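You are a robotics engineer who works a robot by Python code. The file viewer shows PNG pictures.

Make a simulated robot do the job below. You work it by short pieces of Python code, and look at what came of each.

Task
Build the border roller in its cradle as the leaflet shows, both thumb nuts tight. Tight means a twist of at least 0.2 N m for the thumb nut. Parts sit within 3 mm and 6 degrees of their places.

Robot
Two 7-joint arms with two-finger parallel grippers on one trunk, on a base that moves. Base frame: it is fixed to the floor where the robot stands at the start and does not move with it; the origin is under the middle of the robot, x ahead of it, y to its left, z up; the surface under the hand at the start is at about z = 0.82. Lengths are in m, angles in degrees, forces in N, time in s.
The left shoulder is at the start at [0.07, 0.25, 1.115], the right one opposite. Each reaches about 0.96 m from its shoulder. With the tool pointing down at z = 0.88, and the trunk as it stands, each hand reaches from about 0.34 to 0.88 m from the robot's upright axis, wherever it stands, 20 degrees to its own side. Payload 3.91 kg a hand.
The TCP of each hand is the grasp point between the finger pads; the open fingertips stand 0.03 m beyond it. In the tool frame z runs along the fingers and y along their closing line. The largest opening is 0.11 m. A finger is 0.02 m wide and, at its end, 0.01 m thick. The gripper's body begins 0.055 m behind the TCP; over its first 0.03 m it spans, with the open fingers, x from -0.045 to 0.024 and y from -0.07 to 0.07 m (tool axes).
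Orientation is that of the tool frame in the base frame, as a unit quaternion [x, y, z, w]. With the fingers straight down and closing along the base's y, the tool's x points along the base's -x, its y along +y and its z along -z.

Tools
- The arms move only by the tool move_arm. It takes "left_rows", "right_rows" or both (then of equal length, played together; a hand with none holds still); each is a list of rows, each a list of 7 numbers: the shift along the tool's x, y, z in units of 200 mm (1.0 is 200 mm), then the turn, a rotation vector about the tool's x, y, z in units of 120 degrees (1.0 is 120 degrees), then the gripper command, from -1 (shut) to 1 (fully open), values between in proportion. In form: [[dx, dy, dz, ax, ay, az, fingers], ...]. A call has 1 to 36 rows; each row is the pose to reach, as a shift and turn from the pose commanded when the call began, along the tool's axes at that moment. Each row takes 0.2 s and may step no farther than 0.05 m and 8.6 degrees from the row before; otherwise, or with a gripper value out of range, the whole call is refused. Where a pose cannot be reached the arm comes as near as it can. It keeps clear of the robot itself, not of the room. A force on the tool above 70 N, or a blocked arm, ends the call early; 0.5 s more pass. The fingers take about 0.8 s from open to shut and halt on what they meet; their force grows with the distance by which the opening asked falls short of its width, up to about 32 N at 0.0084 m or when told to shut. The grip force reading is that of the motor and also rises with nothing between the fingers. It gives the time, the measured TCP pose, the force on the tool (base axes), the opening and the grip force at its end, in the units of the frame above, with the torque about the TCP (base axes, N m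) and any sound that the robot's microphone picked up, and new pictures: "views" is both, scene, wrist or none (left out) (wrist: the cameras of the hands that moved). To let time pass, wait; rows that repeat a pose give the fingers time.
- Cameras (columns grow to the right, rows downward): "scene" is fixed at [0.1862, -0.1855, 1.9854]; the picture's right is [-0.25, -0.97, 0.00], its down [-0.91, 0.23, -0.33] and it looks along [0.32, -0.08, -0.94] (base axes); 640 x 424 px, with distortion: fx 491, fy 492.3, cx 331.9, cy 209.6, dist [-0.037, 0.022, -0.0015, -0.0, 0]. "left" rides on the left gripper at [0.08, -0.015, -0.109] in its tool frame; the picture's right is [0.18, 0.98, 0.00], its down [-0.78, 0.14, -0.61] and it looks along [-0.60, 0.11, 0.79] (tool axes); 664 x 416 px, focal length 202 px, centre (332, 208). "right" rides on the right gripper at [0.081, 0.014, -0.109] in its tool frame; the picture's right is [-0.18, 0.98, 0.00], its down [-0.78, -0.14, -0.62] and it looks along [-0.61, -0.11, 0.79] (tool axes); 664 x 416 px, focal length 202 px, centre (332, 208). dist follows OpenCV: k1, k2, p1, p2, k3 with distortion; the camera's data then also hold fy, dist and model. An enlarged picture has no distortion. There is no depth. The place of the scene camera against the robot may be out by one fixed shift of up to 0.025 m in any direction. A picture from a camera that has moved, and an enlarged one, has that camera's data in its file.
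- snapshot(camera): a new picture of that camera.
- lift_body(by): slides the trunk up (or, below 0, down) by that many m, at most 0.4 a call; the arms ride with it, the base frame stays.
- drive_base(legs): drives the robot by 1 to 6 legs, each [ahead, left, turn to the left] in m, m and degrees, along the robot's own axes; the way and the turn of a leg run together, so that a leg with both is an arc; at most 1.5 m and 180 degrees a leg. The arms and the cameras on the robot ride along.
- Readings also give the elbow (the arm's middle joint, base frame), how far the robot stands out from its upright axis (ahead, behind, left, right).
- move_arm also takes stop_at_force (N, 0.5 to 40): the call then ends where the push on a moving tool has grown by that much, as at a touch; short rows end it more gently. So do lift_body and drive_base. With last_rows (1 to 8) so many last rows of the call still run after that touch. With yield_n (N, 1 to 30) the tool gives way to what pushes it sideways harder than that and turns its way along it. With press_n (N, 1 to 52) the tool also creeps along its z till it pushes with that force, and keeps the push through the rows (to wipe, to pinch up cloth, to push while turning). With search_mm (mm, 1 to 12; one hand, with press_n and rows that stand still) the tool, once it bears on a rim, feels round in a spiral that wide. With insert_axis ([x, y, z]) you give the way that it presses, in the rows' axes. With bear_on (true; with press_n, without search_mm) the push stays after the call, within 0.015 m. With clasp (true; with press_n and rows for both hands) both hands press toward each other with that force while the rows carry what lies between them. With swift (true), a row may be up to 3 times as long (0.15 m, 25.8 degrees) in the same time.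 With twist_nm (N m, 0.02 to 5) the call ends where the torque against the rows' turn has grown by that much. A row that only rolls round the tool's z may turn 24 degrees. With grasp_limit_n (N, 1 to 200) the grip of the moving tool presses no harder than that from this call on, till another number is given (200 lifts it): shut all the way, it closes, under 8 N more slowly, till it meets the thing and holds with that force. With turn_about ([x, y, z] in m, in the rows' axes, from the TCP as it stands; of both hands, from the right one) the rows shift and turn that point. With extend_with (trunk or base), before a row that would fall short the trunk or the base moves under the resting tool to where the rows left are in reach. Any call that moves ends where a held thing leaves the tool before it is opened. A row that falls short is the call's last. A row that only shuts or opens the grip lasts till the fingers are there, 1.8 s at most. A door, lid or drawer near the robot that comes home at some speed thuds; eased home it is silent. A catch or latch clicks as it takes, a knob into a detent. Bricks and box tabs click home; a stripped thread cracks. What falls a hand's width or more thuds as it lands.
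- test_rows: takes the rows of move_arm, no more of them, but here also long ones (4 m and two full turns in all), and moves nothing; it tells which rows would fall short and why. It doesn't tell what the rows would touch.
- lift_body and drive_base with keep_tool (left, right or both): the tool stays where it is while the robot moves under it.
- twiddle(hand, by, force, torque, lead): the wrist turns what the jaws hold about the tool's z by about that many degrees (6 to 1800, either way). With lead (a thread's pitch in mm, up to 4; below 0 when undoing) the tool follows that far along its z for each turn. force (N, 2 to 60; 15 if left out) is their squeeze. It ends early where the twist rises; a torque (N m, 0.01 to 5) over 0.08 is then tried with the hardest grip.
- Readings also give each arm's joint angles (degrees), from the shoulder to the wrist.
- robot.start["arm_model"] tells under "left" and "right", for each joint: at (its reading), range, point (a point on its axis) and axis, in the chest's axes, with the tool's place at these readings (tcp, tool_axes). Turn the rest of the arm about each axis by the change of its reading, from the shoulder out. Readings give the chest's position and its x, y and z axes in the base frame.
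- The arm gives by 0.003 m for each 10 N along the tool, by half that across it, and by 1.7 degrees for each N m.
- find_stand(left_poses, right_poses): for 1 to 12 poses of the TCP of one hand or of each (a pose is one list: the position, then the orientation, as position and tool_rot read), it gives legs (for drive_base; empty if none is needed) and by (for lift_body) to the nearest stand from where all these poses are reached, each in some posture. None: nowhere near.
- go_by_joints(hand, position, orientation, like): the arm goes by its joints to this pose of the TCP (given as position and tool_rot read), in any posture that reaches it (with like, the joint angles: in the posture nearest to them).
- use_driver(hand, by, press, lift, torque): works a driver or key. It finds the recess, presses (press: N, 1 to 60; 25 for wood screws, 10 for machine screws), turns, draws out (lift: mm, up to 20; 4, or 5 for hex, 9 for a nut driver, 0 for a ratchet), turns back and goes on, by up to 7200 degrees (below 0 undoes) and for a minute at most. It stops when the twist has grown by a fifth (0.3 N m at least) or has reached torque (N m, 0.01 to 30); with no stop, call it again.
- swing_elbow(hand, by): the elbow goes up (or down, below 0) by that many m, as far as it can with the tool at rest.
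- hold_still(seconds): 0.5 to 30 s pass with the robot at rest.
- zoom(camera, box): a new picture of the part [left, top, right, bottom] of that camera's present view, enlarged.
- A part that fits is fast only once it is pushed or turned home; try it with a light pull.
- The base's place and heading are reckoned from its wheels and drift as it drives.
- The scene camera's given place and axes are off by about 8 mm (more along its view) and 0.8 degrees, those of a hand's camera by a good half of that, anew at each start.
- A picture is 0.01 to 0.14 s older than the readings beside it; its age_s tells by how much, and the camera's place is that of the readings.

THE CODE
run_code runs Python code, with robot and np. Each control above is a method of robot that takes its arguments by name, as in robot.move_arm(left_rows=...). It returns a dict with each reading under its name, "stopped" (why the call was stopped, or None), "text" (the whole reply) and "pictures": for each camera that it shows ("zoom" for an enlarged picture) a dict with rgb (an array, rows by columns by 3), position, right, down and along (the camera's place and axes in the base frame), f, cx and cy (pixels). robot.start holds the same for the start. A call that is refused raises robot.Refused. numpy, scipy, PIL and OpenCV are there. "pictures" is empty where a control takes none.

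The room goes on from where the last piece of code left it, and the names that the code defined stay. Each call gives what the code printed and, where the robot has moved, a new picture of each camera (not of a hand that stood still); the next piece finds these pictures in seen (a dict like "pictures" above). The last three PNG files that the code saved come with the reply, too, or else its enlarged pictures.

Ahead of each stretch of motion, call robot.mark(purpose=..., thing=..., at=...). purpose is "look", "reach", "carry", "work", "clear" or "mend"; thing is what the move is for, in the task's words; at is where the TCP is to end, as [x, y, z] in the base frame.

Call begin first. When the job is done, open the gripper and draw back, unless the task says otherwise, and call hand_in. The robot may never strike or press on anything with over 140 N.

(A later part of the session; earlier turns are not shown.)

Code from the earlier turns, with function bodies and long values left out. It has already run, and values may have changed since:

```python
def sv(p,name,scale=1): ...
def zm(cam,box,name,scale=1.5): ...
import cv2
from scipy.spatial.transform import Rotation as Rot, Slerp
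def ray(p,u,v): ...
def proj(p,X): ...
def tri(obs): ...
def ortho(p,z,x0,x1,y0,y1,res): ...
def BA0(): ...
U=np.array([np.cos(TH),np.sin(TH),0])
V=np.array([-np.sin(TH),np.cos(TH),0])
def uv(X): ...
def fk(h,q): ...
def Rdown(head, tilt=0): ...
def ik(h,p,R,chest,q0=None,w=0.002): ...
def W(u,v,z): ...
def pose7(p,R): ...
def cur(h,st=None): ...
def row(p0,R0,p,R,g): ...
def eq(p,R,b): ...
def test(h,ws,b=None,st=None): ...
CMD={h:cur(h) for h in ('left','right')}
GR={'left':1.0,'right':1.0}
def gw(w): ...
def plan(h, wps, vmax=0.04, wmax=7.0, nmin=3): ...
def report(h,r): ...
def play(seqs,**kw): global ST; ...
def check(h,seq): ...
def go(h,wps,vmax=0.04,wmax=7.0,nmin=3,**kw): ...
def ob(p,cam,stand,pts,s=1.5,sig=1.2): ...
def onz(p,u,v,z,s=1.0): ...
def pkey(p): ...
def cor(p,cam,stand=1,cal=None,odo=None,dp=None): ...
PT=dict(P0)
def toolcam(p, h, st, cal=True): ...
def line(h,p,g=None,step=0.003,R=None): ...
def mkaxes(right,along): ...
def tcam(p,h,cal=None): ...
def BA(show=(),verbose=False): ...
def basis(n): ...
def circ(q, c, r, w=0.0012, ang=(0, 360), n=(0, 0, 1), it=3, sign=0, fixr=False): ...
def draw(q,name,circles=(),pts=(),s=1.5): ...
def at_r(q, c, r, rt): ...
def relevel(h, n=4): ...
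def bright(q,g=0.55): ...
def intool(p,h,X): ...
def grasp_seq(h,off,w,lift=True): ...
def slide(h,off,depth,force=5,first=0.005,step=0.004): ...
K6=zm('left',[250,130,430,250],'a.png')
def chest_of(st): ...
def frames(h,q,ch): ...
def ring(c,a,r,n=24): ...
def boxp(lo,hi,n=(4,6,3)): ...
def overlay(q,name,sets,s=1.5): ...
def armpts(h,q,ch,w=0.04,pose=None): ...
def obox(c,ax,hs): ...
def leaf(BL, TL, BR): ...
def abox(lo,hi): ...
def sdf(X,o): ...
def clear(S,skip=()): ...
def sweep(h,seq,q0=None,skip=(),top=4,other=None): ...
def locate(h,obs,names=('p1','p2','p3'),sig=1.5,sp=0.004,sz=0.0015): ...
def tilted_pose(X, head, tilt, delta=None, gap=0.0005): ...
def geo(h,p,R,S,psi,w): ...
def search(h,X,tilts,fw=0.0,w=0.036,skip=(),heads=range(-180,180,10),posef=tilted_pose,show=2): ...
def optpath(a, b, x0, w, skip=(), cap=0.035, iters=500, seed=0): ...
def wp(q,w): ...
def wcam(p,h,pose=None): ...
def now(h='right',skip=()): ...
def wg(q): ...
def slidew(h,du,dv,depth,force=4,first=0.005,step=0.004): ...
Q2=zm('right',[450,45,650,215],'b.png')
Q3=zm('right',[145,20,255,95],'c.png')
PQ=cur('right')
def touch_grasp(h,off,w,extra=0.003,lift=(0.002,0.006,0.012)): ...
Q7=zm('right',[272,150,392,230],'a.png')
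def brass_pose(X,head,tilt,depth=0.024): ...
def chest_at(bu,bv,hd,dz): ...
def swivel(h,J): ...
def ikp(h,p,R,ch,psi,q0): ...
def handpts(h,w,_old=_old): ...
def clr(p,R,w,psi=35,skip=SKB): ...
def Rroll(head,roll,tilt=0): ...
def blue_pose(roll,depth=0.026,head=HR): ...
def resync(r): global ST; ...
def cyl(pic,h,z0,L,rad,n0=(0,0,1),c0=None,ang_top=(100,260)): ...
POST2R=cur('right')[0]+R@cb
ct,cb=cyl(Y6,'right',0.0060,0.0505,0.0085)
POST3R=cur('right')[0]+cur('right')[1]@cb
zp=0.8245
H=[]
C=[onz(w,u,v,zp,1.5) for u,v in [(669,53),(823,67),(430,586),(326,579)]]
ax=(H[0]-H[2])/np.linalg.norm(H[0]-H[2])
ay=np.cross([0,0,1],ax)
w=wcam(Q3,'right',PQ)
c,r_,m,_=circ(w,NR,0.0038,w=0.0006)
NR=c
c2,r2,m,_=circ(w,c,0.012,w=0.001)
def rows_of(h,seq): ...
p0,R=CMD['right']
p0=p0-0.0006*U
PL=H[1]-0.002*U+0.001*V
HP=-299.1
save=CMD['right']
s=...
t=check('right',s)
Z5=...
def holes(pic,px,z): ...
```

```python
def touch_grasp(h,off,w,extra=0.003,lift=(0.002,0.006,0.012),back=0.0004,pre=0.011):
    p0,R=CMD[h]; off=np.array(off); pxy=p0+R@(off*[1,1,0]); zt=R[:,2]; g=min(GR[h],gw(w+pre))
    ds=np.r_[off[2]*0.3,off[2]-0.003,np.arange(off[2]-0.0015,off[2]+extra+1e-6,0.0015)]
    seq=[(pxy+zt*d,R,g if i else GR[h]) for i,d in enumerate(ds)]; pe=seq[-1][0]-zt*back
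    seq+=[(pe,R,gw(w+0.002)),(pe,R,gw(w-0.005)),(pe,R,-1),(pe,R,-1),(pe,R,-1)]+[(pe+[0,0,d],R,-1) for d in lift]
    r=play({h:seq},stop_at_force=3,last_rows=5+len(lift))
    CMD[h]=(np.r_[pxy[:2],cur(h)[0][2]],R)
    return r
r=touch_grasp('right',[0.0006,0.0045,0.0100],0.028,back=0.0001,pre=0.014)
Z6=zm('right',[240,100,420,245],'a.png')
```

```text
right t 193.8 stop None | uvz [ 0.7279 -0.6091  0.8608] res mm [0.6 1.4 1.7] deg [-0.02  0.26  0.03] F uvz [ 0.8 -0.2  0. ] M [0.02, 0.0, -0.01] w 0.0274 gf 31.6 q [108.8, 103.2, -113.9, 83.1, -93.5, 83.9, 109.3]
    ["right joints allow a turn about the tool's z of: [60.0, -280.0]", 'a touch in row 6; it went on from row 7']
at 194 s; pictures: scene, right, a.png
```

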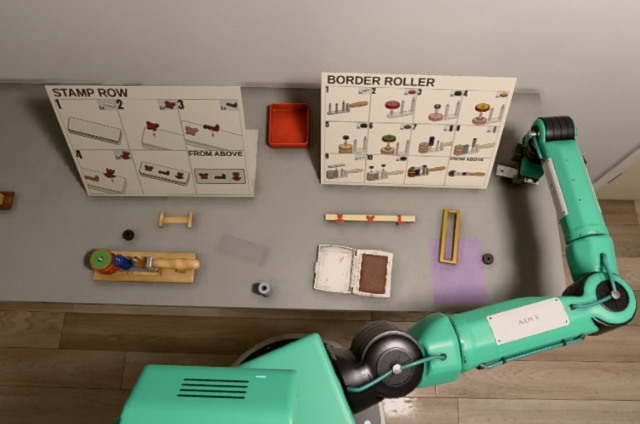

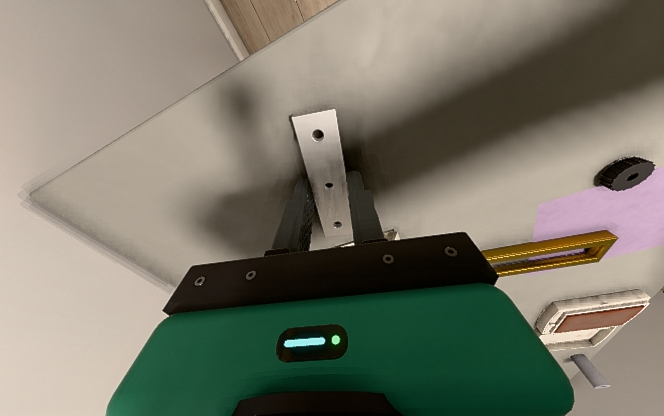

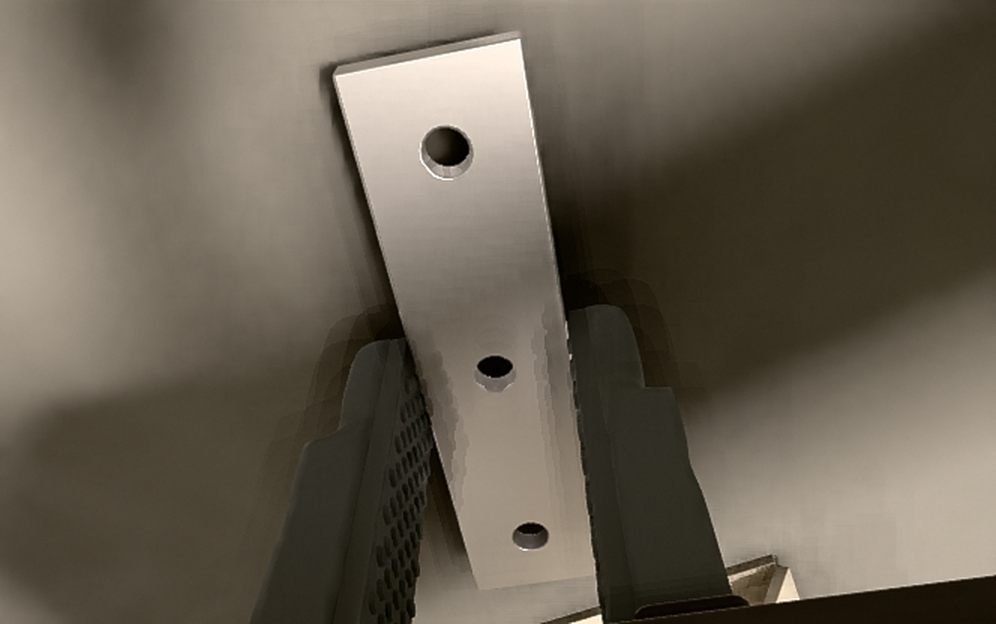

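```python
Ht,Hs=holes(Z6,[(447,152),(495,373),(530,537)],0.026)
p0,R=CMD['right']; RPL=Rdown(-105.2); P2=0.5*(POST2R+POST3R+0.04*V); tgt=np.r_[P2[:2],0.9385]-RPL@(Ht[1]*[1,1,0])
s=plan('right',[(p0+[0,0,0.04]-0.005*V,R,-1),wg([0.67,-0.57,0.955,-285,0]),wg([0.59,-0.2,0.98,-205,0]),wg([0.505,0.24,0.975,-118,0]),(tgt+[0,0,0.02]-0.01*V,RPL,-1),(tgt,RPL,-1)],vmax=0.04,wmax=7.0)
sweep('right',[(a,b_,gw(0.028)) for a,b_,g in s],top=4); plate=boxp(np.array([-0.055,-0.014,0.026]),np.array([0.055,0.014,0.03]),(6,2,2))
print('plate',min(min(clear({'p':plate@b_.T+a}).values()) for a,b_,g in s)); t=check('right',s); print(t)
if 'every row' in t:
    robot.mark(purpose='carry',thing='top plate',at=[tgt[0],tgt[1],0.9185])
    r=play({'right':s}); Z7=zm('right',[240,100,420,245],'a.png'); Z8=zm('right',[200,40,480,260],'b.png')
```

```text
[[ 0.0422 -0.      0.026 ]
 [ 0.002   0.0001  0.026 ]
 [-0.0384  0.0001  0.026 ]] span 0.08061801074378482 scaled [0.0026 0.0002 0.025 ] yaw -0.10477821185723073
right 32 rows; ik err 0.0 end q [ 96.  -8. -96.  79. -83.  84.  20.] [(('body', 'leafR'), 39, 0), (('fing', 'handle'), 54, 31), (('j7', 'leafR'), 59, 0), (('fing', 'leafR'), 60, 3)]
plate 0.021929738568102163
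every row is in reach
right t 201.1 stop None | uvz [0.4867 0.348  0.9405] res mm [1.1 1.  2. ] deg [0.02 0.16 0.09] F uvz [-0.  -0.3 -1.1] M [-0.01, 0.0, -0.01] w 0.0274 gf 31.4 q [97.0, -7.5, -96.4, 79.9, -81.9, 83.9, 20.9]
    ["right joints allow a turn about the tool's z of: [150.0, -190.0]"]
at 201 s; pictures: scene, right, a.png, b.png
```

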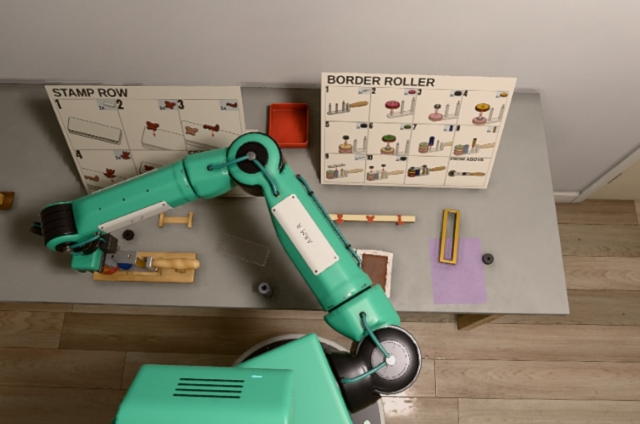

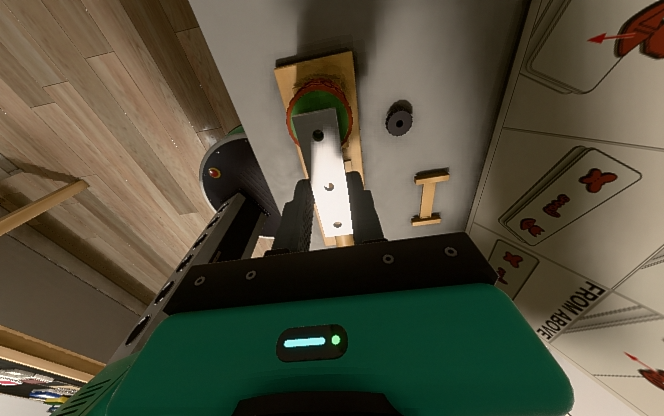

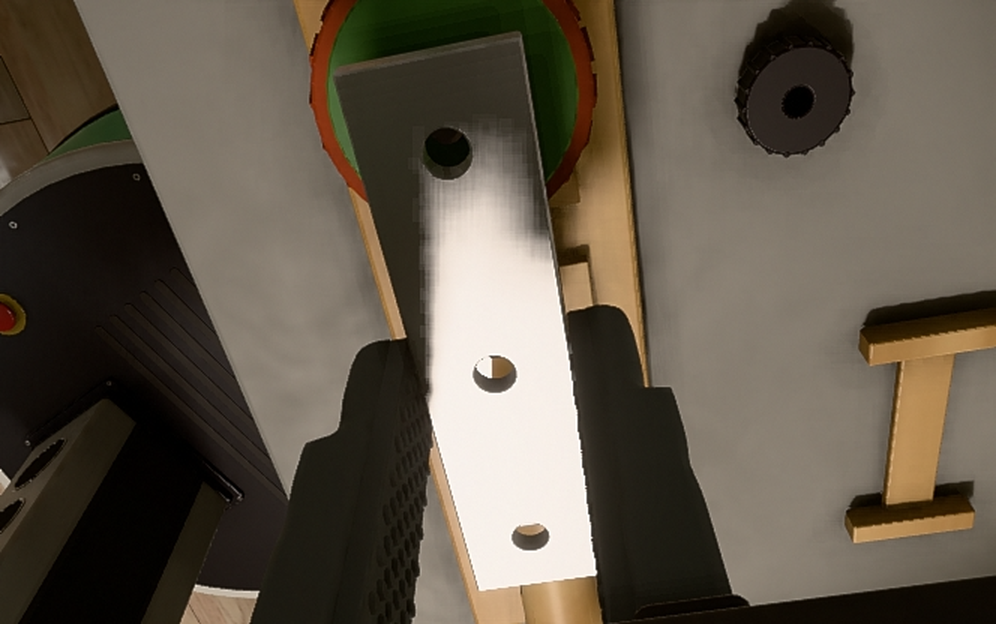

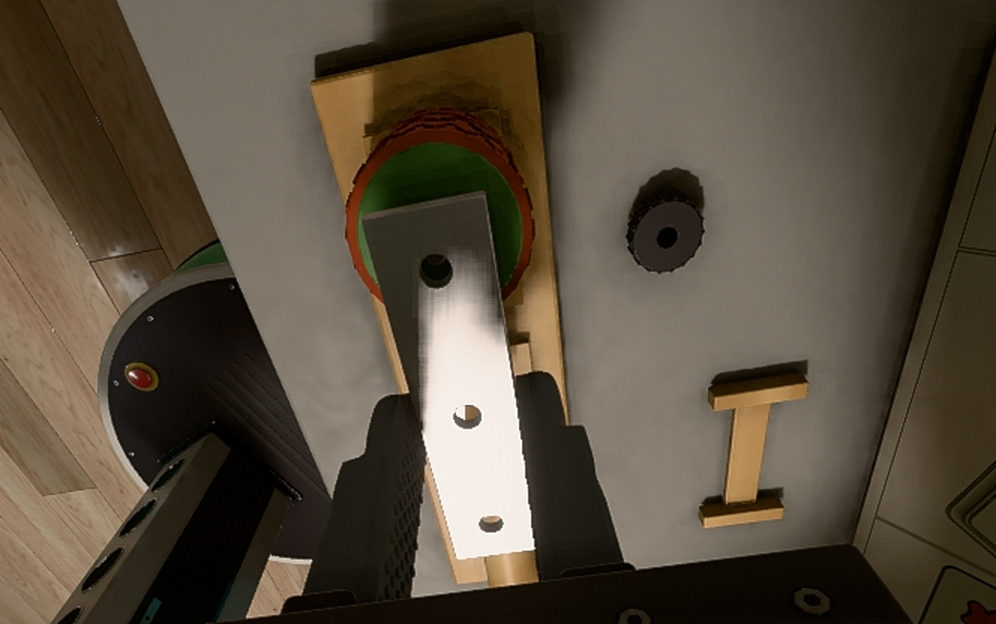

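```python
Z9=zm('right',[265,90,375,160],'a.png')
for n,du in (('p1',0.0005),('p2',0.0003),('p3',0.0002)): PT[n+'s']=PT[n]+0.0007*V+du*U
e=bright(tcam(Z8,'right')); cp,rp,m,_=circ(e,onz(e,441,225,0.0535,1.5),0.0222,w=0.0015,ang=(-95,95)); print('green',cp,rp,m)
PT['grOn']=np.r_[PT['p1s'][:2],0.887]
o,(P,R)=locate('right',[(Z7,dict(nutL=(798,101),fC=(588,262),fA=(580,202))),(Z8,dict(fF=(499,108),fN=(363,135),grOn=tuple(proj(e,cp)[0]*1.5)))],names=('p1s','p2s','p3s'),sp=0.006)
e=bright(tcam(Z9,'right'),0.35); draw(e,'b.png',[(o['p1s'],0.002),(o['p1s']+[0,0,0.001],0.003),(Ht[0],0.0037)])
```

```text
green [0.0469 0.002  0.0535] 0.022208342922960433 0.00022830356598611476
pose fix mm [ 1.3 -5.7  1. ] deg [ 0.71 -0.48  0.44] res [ 0.6 -1.9 -0.5 -1.1  0.6 -1.9  1.1 -2.8  1.3 -0.7 -2.7  8.7]
{'p1s': array([0.0437, 0.0001, 0.04  ]), 'p2s': array([ 0.0039, -0.0004,  0.0472]), 'p3s': array([-0.0358, -0.0007,  0.0394])}
at 201 s; pictures: a.png, b.png
```

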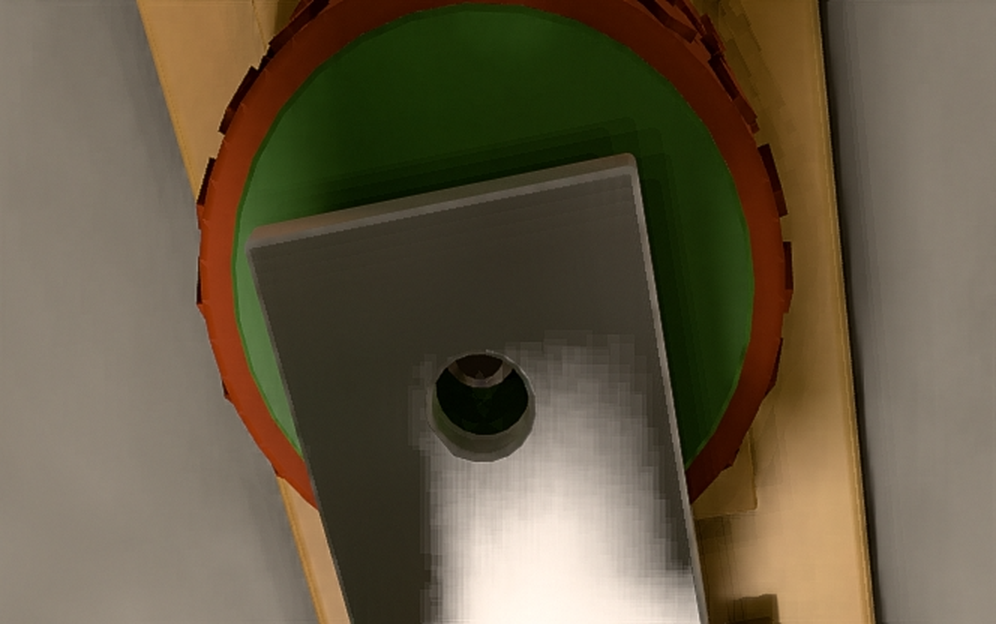

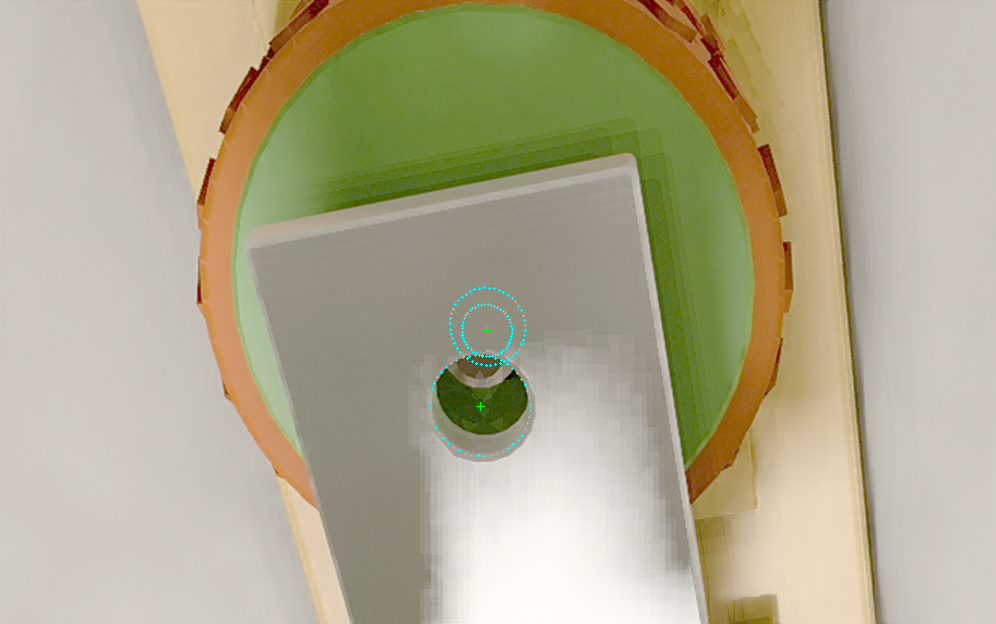

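```python
e=bright(tcam(Z9,'right')); cp,rp,m,_=circ(e,onz(e,493,290,0.0535,1.5),0.0222,w=0.0012,ang=(-120,120),sign=0); print('green',cp,rp,m)
ch_,rh,m,_=circ(bright(e,0.6),onz(e,484,406,0.026,1.5),0.0038,w=0.0004); print('hole',ch_,rh,m)
o,(P,R)=locate('right',[(Z7,dict(nutL=(798,101),fC=(588,262),fA=(580,202))),(Z8,dict(fF=(499,108),fN=(363,135))),(Z9,dict(p1s=(482,353),fA=(757,510)))],names=('p1s','p2s','p3s'),sp=0.006)
draw(e,'b.png',[(o['p1s'],0.002),(o['p1s']+[0,0,0.001],0.003),(ch_,rh),(cp,rp)])
print('stud1-hole',o['p1s']-ch_,'stud3-hole',o['p3s']-Ht[2])
```

```text
green [ 0.0424 -0.0002  0.0535] 0.022431698722995465 3.215607191212749e-05
hole [0.042  0.0001 0.026 ] 0.0038949622501398776 6.85913474370763e-05
pose fix mm [ 1.9 -4.   0.3] deg [ 0.15 -0.15  0.2 ] res [ 0.3 -0.4 -0.9  0.8  0.2  0.2  0.1 -1.1  0.2  1.5 -0.2  0.5  0.4 -1.1]
{'p1s': array([ 0.0424, -0.0006,  0.0389]), 'p2s': array([ 0.0027, -0.0009,  0.0465]), 'p3s': array([-0.0372, -0.0011,  0.0391])}
stud1-hole [ 0.0004 -0.0006  0.0129] stud3-hole [ 0.0012 -0.0012  0.0131]
at 201 s; pictures: b.png
```

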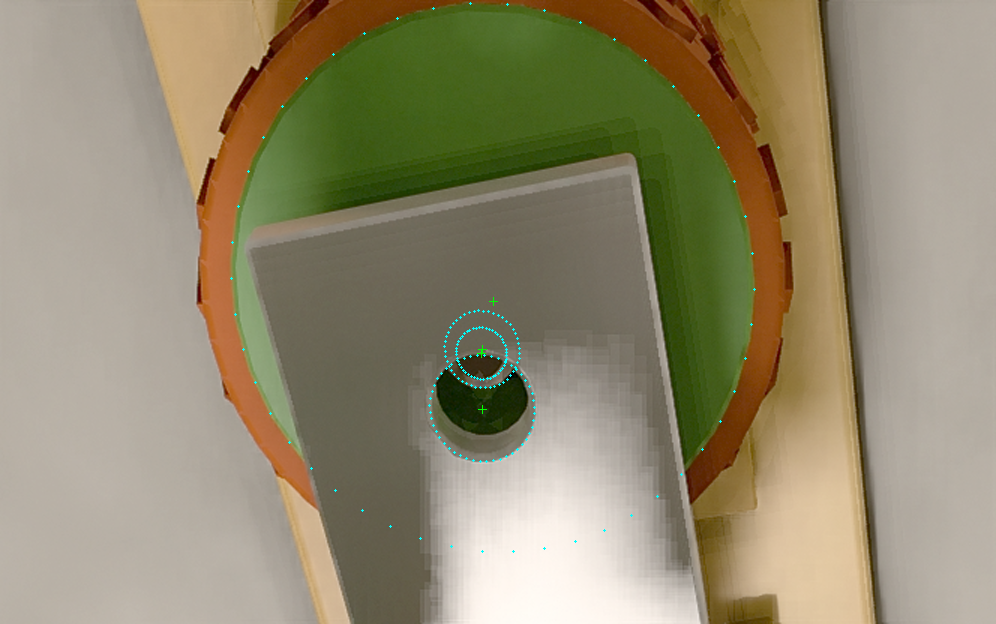

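```python
p0,R=CMD['right']; R2=R@Rot.from_rotvec([0,0,np.radians(0.4)]).as_matrix(); p1=p0+R@np.array([0.0005,-0.0008,0])
r=play({'right':[(p1-[0,0,d],R2,-1) for d in (0.002,0.005,0.007,0.0075)]})
Z7=zm('right',[240,100,420,245],'a.png'); Z9=zm('right',[265,90,375,160],'c.png')
e=bright(tcam(Z9,'right'),0.4); sv(e,'b.png',1.5)
```

```text
right t 202.0 stop None | uvz [0.4859 0.3481 0.9333] res mm [1.1 0.6 2.3] deg [0.02 0.16 0.49] F uvz [ 0.1  0.2 -0.3] M [0.02, 0.03, 0.03] w 0.0274 gf 32.2 q [96.4, -7.6, -96.9, 79.8, -82.4, 83.4, 21.0]
    ["right joints allow a turn about the tool's z of: [150.0, -190.0]"]
at 202 s; pictures: scene, right, a.png, c.png, b.png
```

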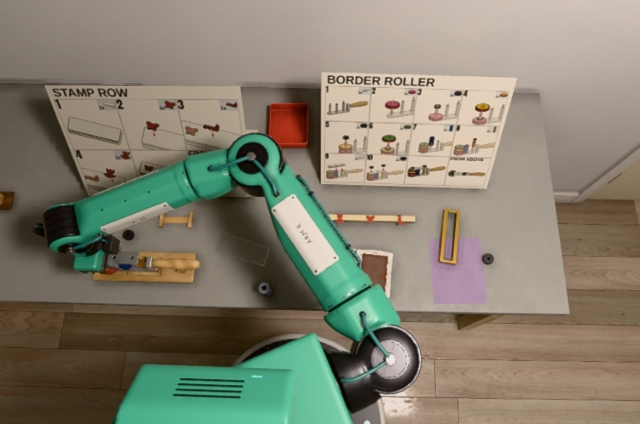

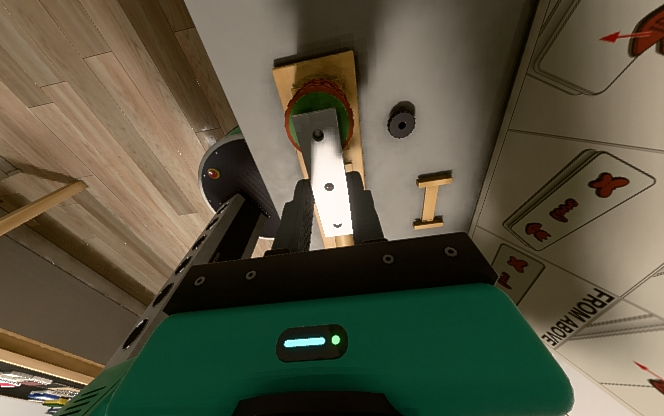

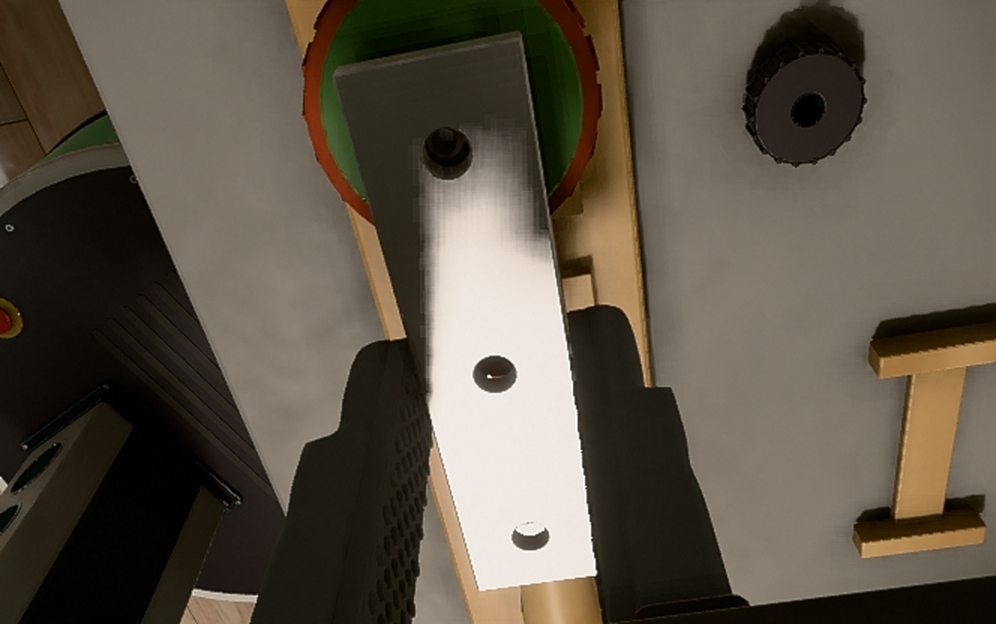

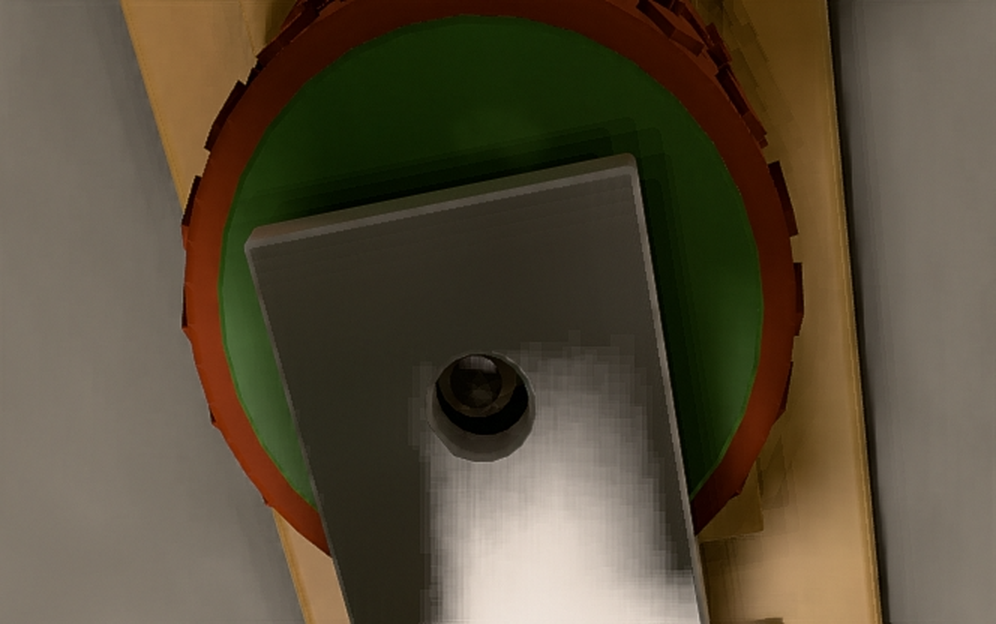

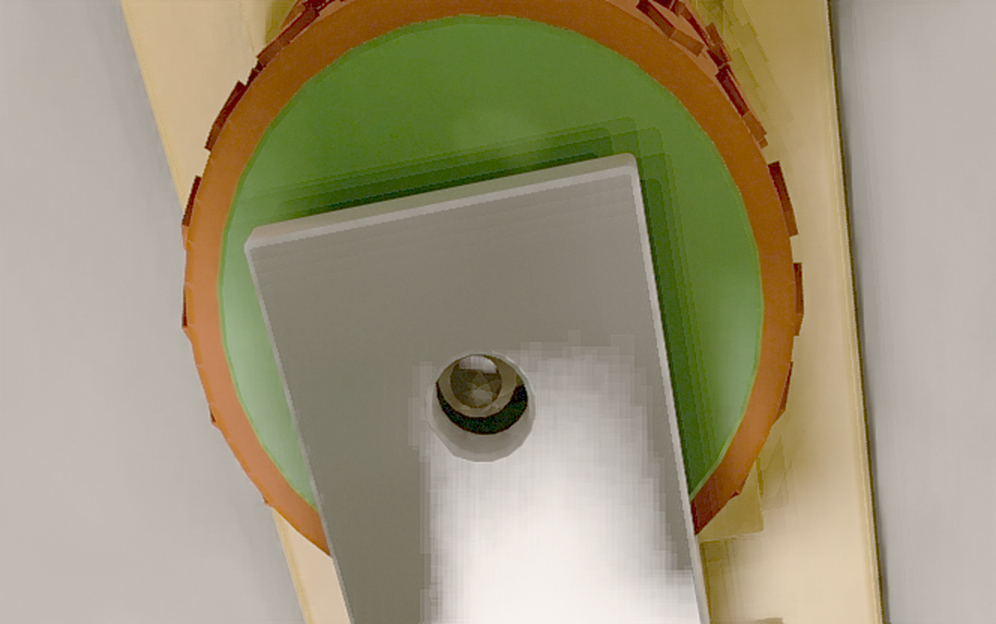

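```python
Z10=zm('right',[282,175,392,245],'a.png')
o,(P,R)=locate('right',[(Z7,dict(nutL=(808,110),fC=(591,273),fA=(583,213))),(Z9,dict(p1s=(476,381),fA=(763,532)))],names=('p1s','p2s','p3s'),sp=0.006)
print('stud1-hole',o['p1s']-ch_,'stud3-hole',o['p3s']-Ht[2])
e=tcam(Z10,'right'); draw(e,'b.png',[(o['p3s'],0.002),(o['p3s']+[0,0,0.001],0.003),(o['p2s'],0.0015)])
```

```text
pose fix mm [ 2.7 -4.2  0.1] deg [ 0.21 -0.03  0.12] res [-0.  -0.9 -0.9  1.4  0.   0.   0.1  0.5  0.3 -0.9]
{'p1s': array([ 0.0425, -0.0006,  0.0315]), 'p2s': array([ 0.0027, -0.0009,  0.0392]), 'p3s': array([-0.0371, -0.001 ,  0.0317])}
stud1-hole [ 0.0005 -0.0007  0.0055] stud3-hole [ 0.0013 -0.0011  0.0057]
at 202 s; pictures: a.png, b.png
```

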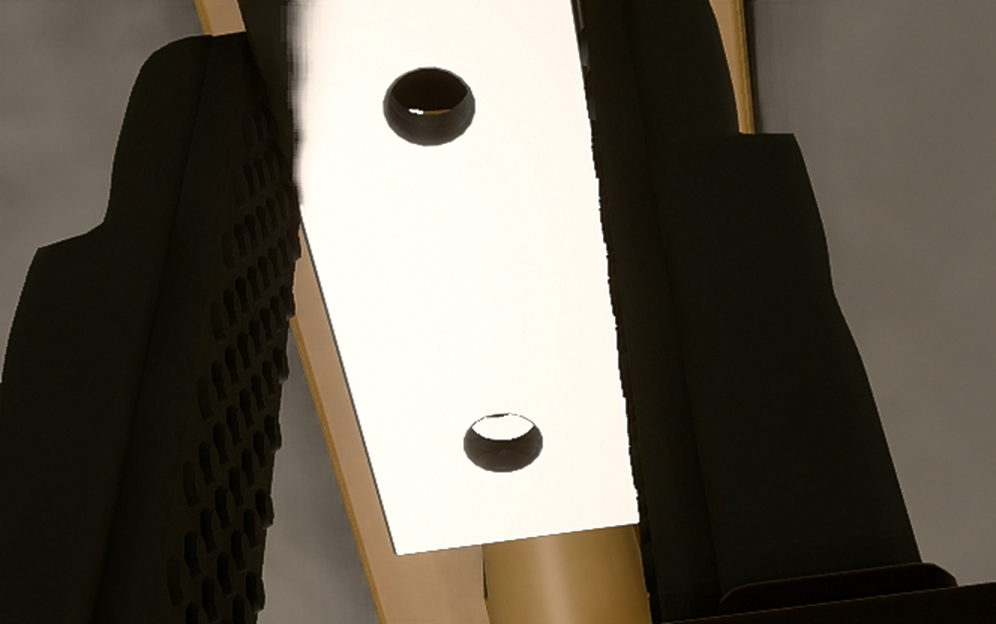

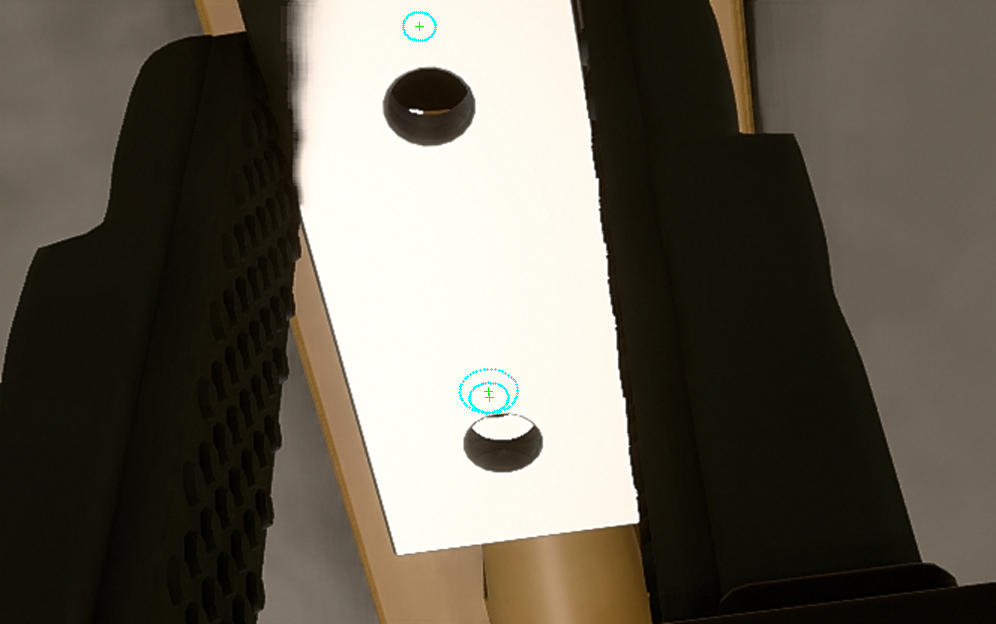

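```python
p0,R=CMD['right']; p1=p0+R@np.array([0.0007,-0.0009,0])
r=play({'right':[(p1-[0,0,d],R,-1) for d in np.r_[0,np.arange(0.001,0.0181,0.0017)]]},stop_at_force=6)
Z7=zm('right',[240,100,420,245],'a.png')
```

```text
right t 204.9 stop stopped in row 12 (right hand): the force on the tool changed by as much as was asked; the commanded pose now lies on the row's line, as far along as the tool got | uvz [0.4846 0.3482 0.9202] res mm [0. 0. 0.] deg [-0.16  0.02 -0.09] F uvz [ 1.3 -1.8  0.6] M [-0.01, -0.05, 0.02] w 0.0274 gf 31.8 q [95.4, -7.9, -97.8, 79.8, -83.3, 82.4, 21.9]
    ["right joints allow a turn about the tool's z of: [150.0, -190.0]", "stopped in row 12 (right hand): the force on the tool changed by as much as was asked; the commanded pose now lies on the row's line, as far along as the tool got"]
at 205 s; pictures: scene, right, a.png
```

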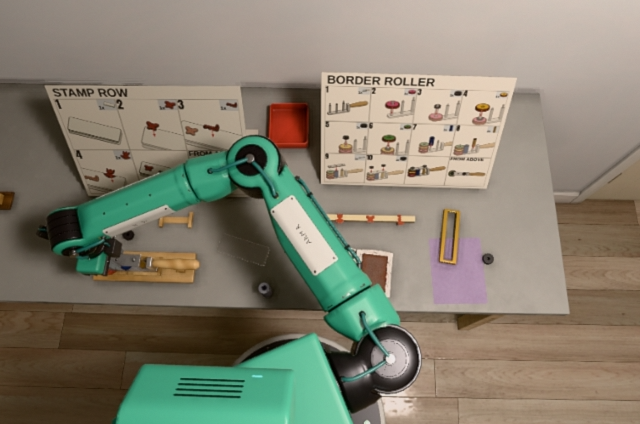

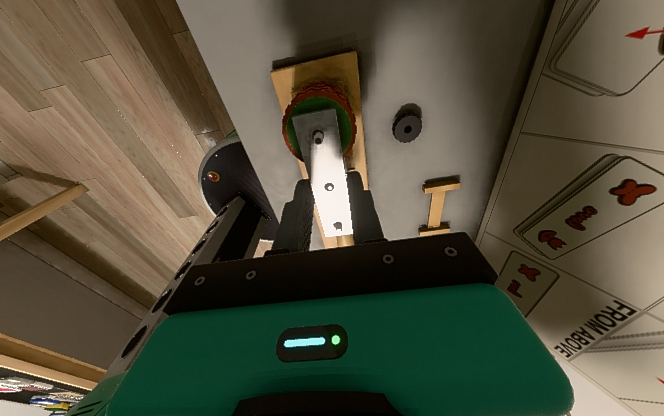

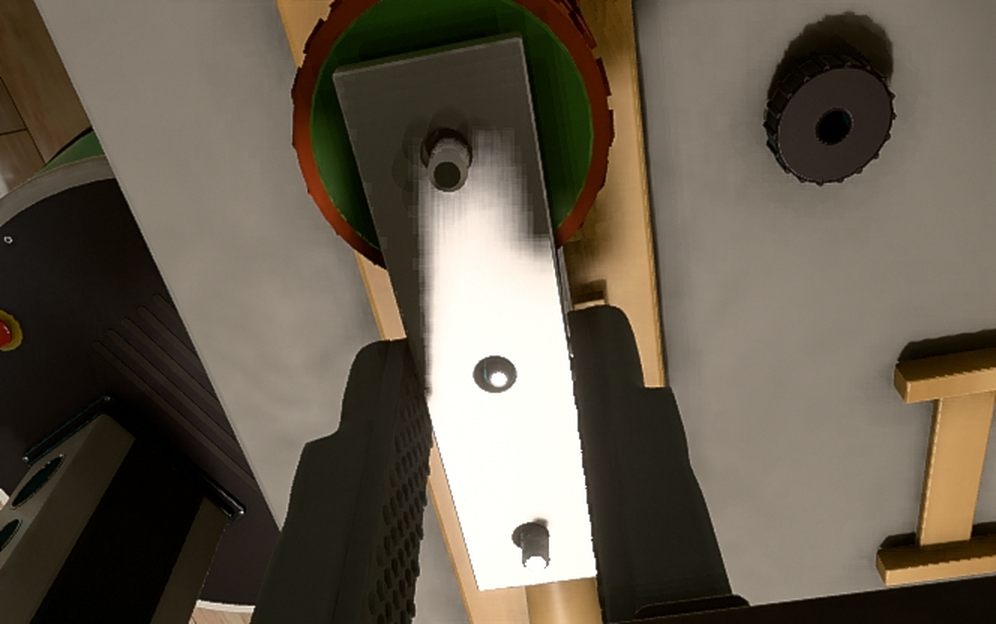

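```python
Z11=zm('right',[282,175,392,245],'b.png')
p0,R=CMD['right']; GR['right']=gw(0.042); NRt=NR-0.001*U+0.002*V
s=[(p0,R,gw(0.042))]*2+plan('right',[(p0+[0,0,0.03],R,gw(0.042)),wp([0.505,0.25,0.975,-106,0],0.042),wp([0.58,-0.2,0.97,-120,0],0.042),(np.r_[NRt[:2],0.92]+0.02*V+0.015*U,Rdown(-135),gw(0.042)),(np.r_[NRt[:2],0.864],Rdown(-135),gw(0.042))],vmax=0.04)
sweep('right',s); t=check('right',s); print(t)
if 'every row' in t:
    robot.mark(purpose='reach',thing='thumb nut',at=[NRt[0],NRt[1],0.852])
    r=play({'right':s}); Z12=zm('right',[277,150,387,220],'a.png'); J5=zm('scene',[88,232,195,303],'c.png')
```

```text
right 29 rows; ik err 0.0 end q [ 102.  133. -107.  126. -101.   89.  -42.] [(('fing', 'handle'), 49, 0), (('fing', 'rail'), 63, 22), (('fing', 'ink'), 81, 21), (('body', 'handle'), 94, 0)]
every row is in reach
right t 211.9 stop None | uvz [ 0.5086 -0.513   0.8625] res mm [-0.4  0.9 -1.5] deg [0.27 0.24 0.03] F uvz [-0.   0.1 -0.2] M [0.01, -0.04, -0.03] w 0.0424 gf 0.1 q [99.3, 133.1, -105.7, 126.8, -100.2, 86.8, -40.9]
    ["right joints allow a turn about the tool's z of: [220.0, -130.0]"]
at 212 s; pictures: scene, right, b.png, a.png, c.png
```

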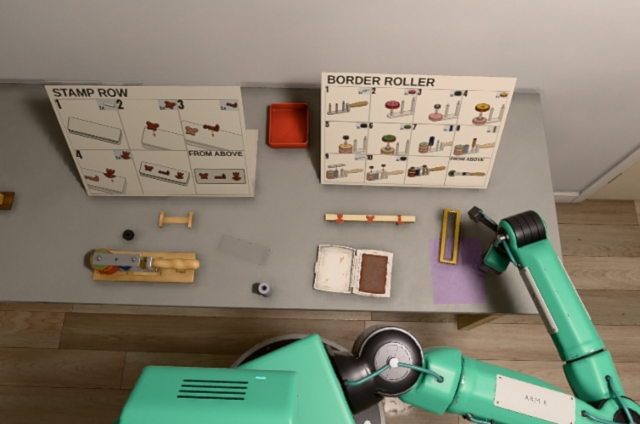

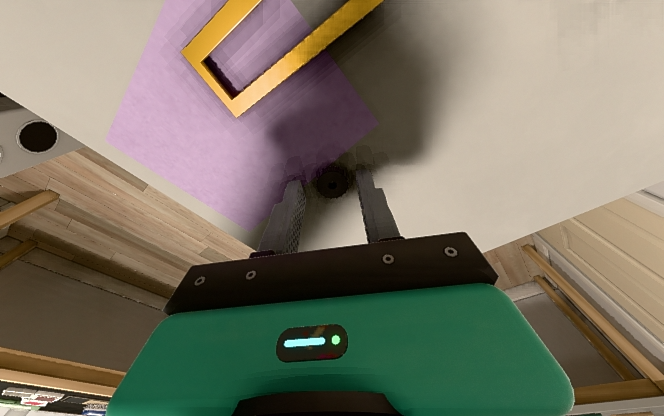

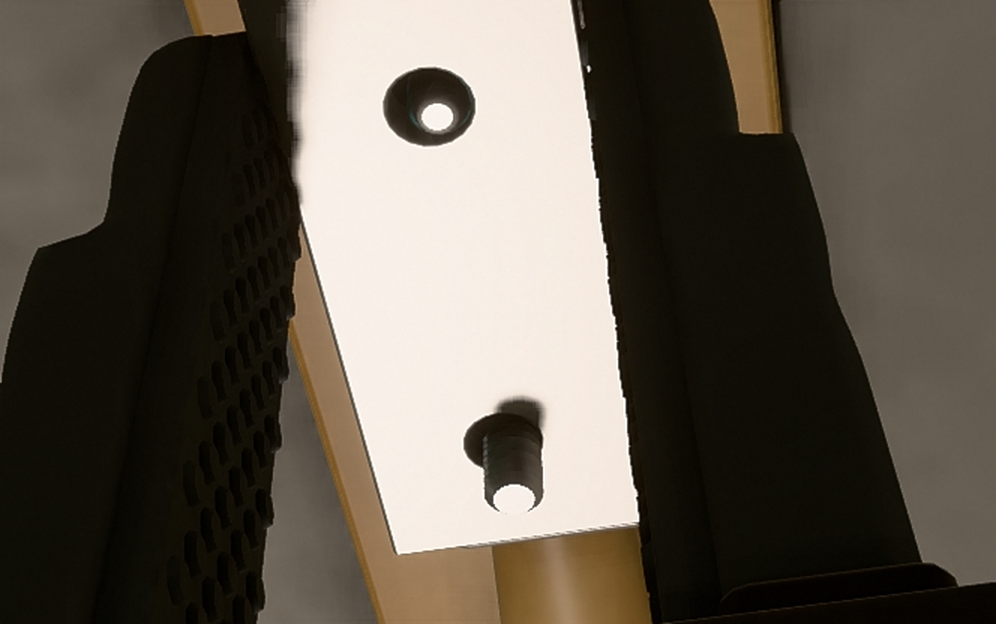

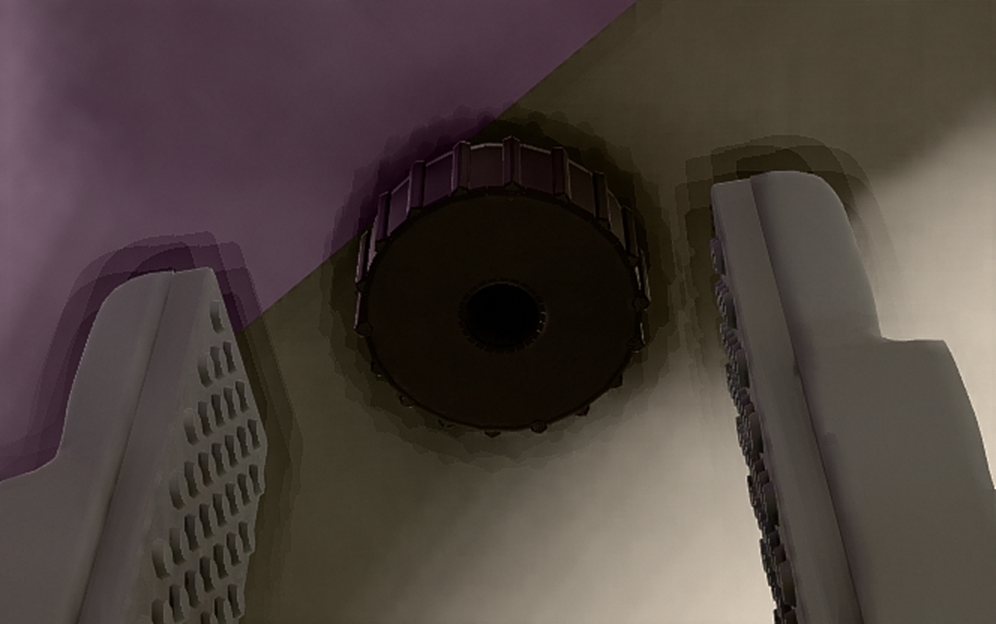

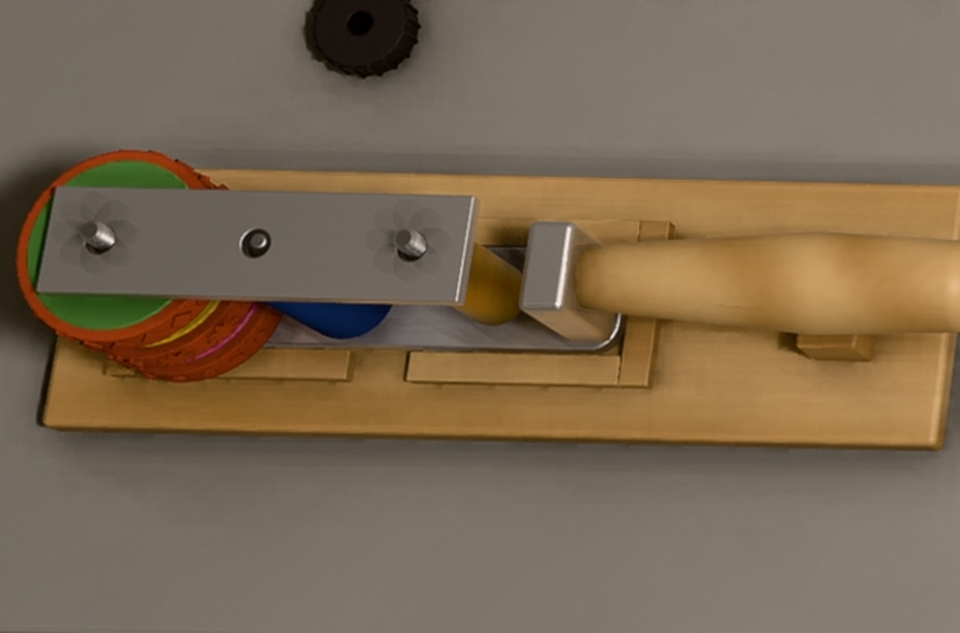

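```python
e=bright(tcam(Z12,'right'),0.4); zt=cur('right')[0][2]-0.830
c,r_,m,_=circ(e,onz(e,503,317,zt,1.5),0.0040,w=0.0006); c2,r2,m2,_=circ(e,c,0.0125,w=0.0005); print(c,r_,m,c2,r2,m2)
print('knurl foot',[onz(e,512,139,z,1.5)-onz(e,512,186,zt,1.5) for z in (zt+0.008,zt+0.009,zt+0.010)])
draw(e,'a.png',[(c,r_),(c2,r2)]); cN=c
im=K6['rgb'][270:370,260:340]; sv(cv2.resize(im,None,fx=7,fy=7,interpolation=cv2.INTER_CUBIC),'b.png')
im=bright(Q7,0.45)['rgb'][190:320,280:360]; sv(cv2.resize(im,None,fx=6,fy=6,interpolation=cv2.INTER_CUBIC),'c.png')
```

```text
[-0.0014  0.0019  0.0325] 0.003633561012788644 9.552469714605707e-05 [-0.0013  0.0021  0.0325] 0.012473396773949279 9.820521852147053e-05
knurl foot [array([0.0006, 0.0002, 0.008 ]), array([0.0001, 0.0001, 0.009 ]), array([-0.0004,  0.    ,  0.01  ])]
at 212 s; pictures: a.png, b.png, c.png
```

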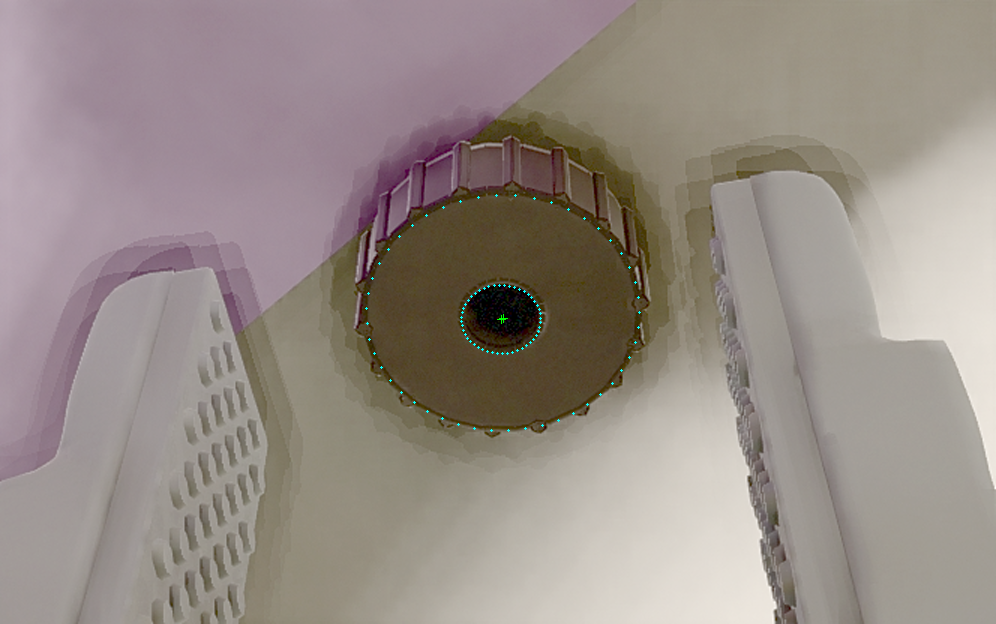

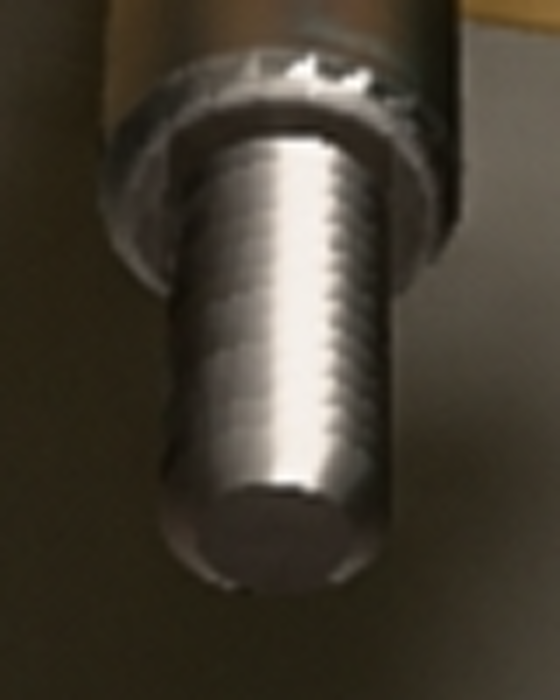

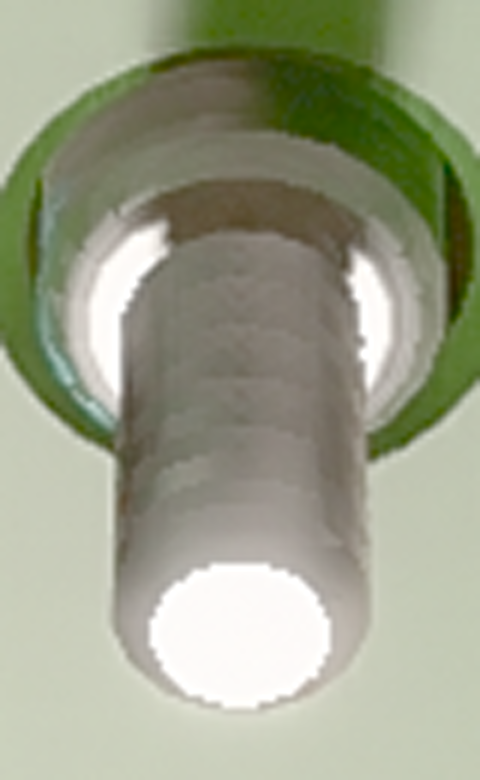

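```python
p0,R=CMD['right']; p=p0+R@np.array([-0.0016,0.0020,0.0105])
r=play({'right':[(p0+R@np.array([-0.0014,0.0018,0.004]),R,gw(0.04)),(p0+R@np.array([-0.0016,0.002,0.009]),R,gw(0.037)),(p,R,gw(0.035))]})
def nutfit(h,z,c0=None,name='a.png',g=0.4):
    pic=zm(h,[277,150,387,220],name); e=bright(tcam(pic,h),g)
    c2,r2,m2,_=circ(e,np.array([0,0,z]) if c0 is None else c0,0.0125,w=0.002,it=4,ang=(100,260),fixr=True)
    c,r_,m,_=circ(e,c2,0.0037,w=0.0008); print('hole',c,round(r_,5),round(m*1000,3),'rim',c2,round(m2*1000,3)); draw(e,name,[(c,r_),(c2,r2)]); return c,pic
cN,_=nutfit('right',cur('right')[0][2]-0.8295)
```

```text
right t 212.9 stop None | uvz [ 0.51   -0.5166  0.854 ] res mm [ 0.1 -0.3  0.5] deg [0.23 0.34 0.03] F uvz [ 0.2 -0.3  0.3] M [-0.03, -0.01, 0.03] w 0.0353 gf 0.1 q [99.1, 132.6, -107.3, 126.0, -101.0, 85.4, -41.1]
    ["right joints allow a turn about the tool's z of: [220.0, -130.0]"]
hole [-0.0014 -0.0014  0.0245] 0.00342 0.022 rim [-0.0017 -0.0013  0.0245] 0.092
at 213 s; pictures: scene, right, a.png
```

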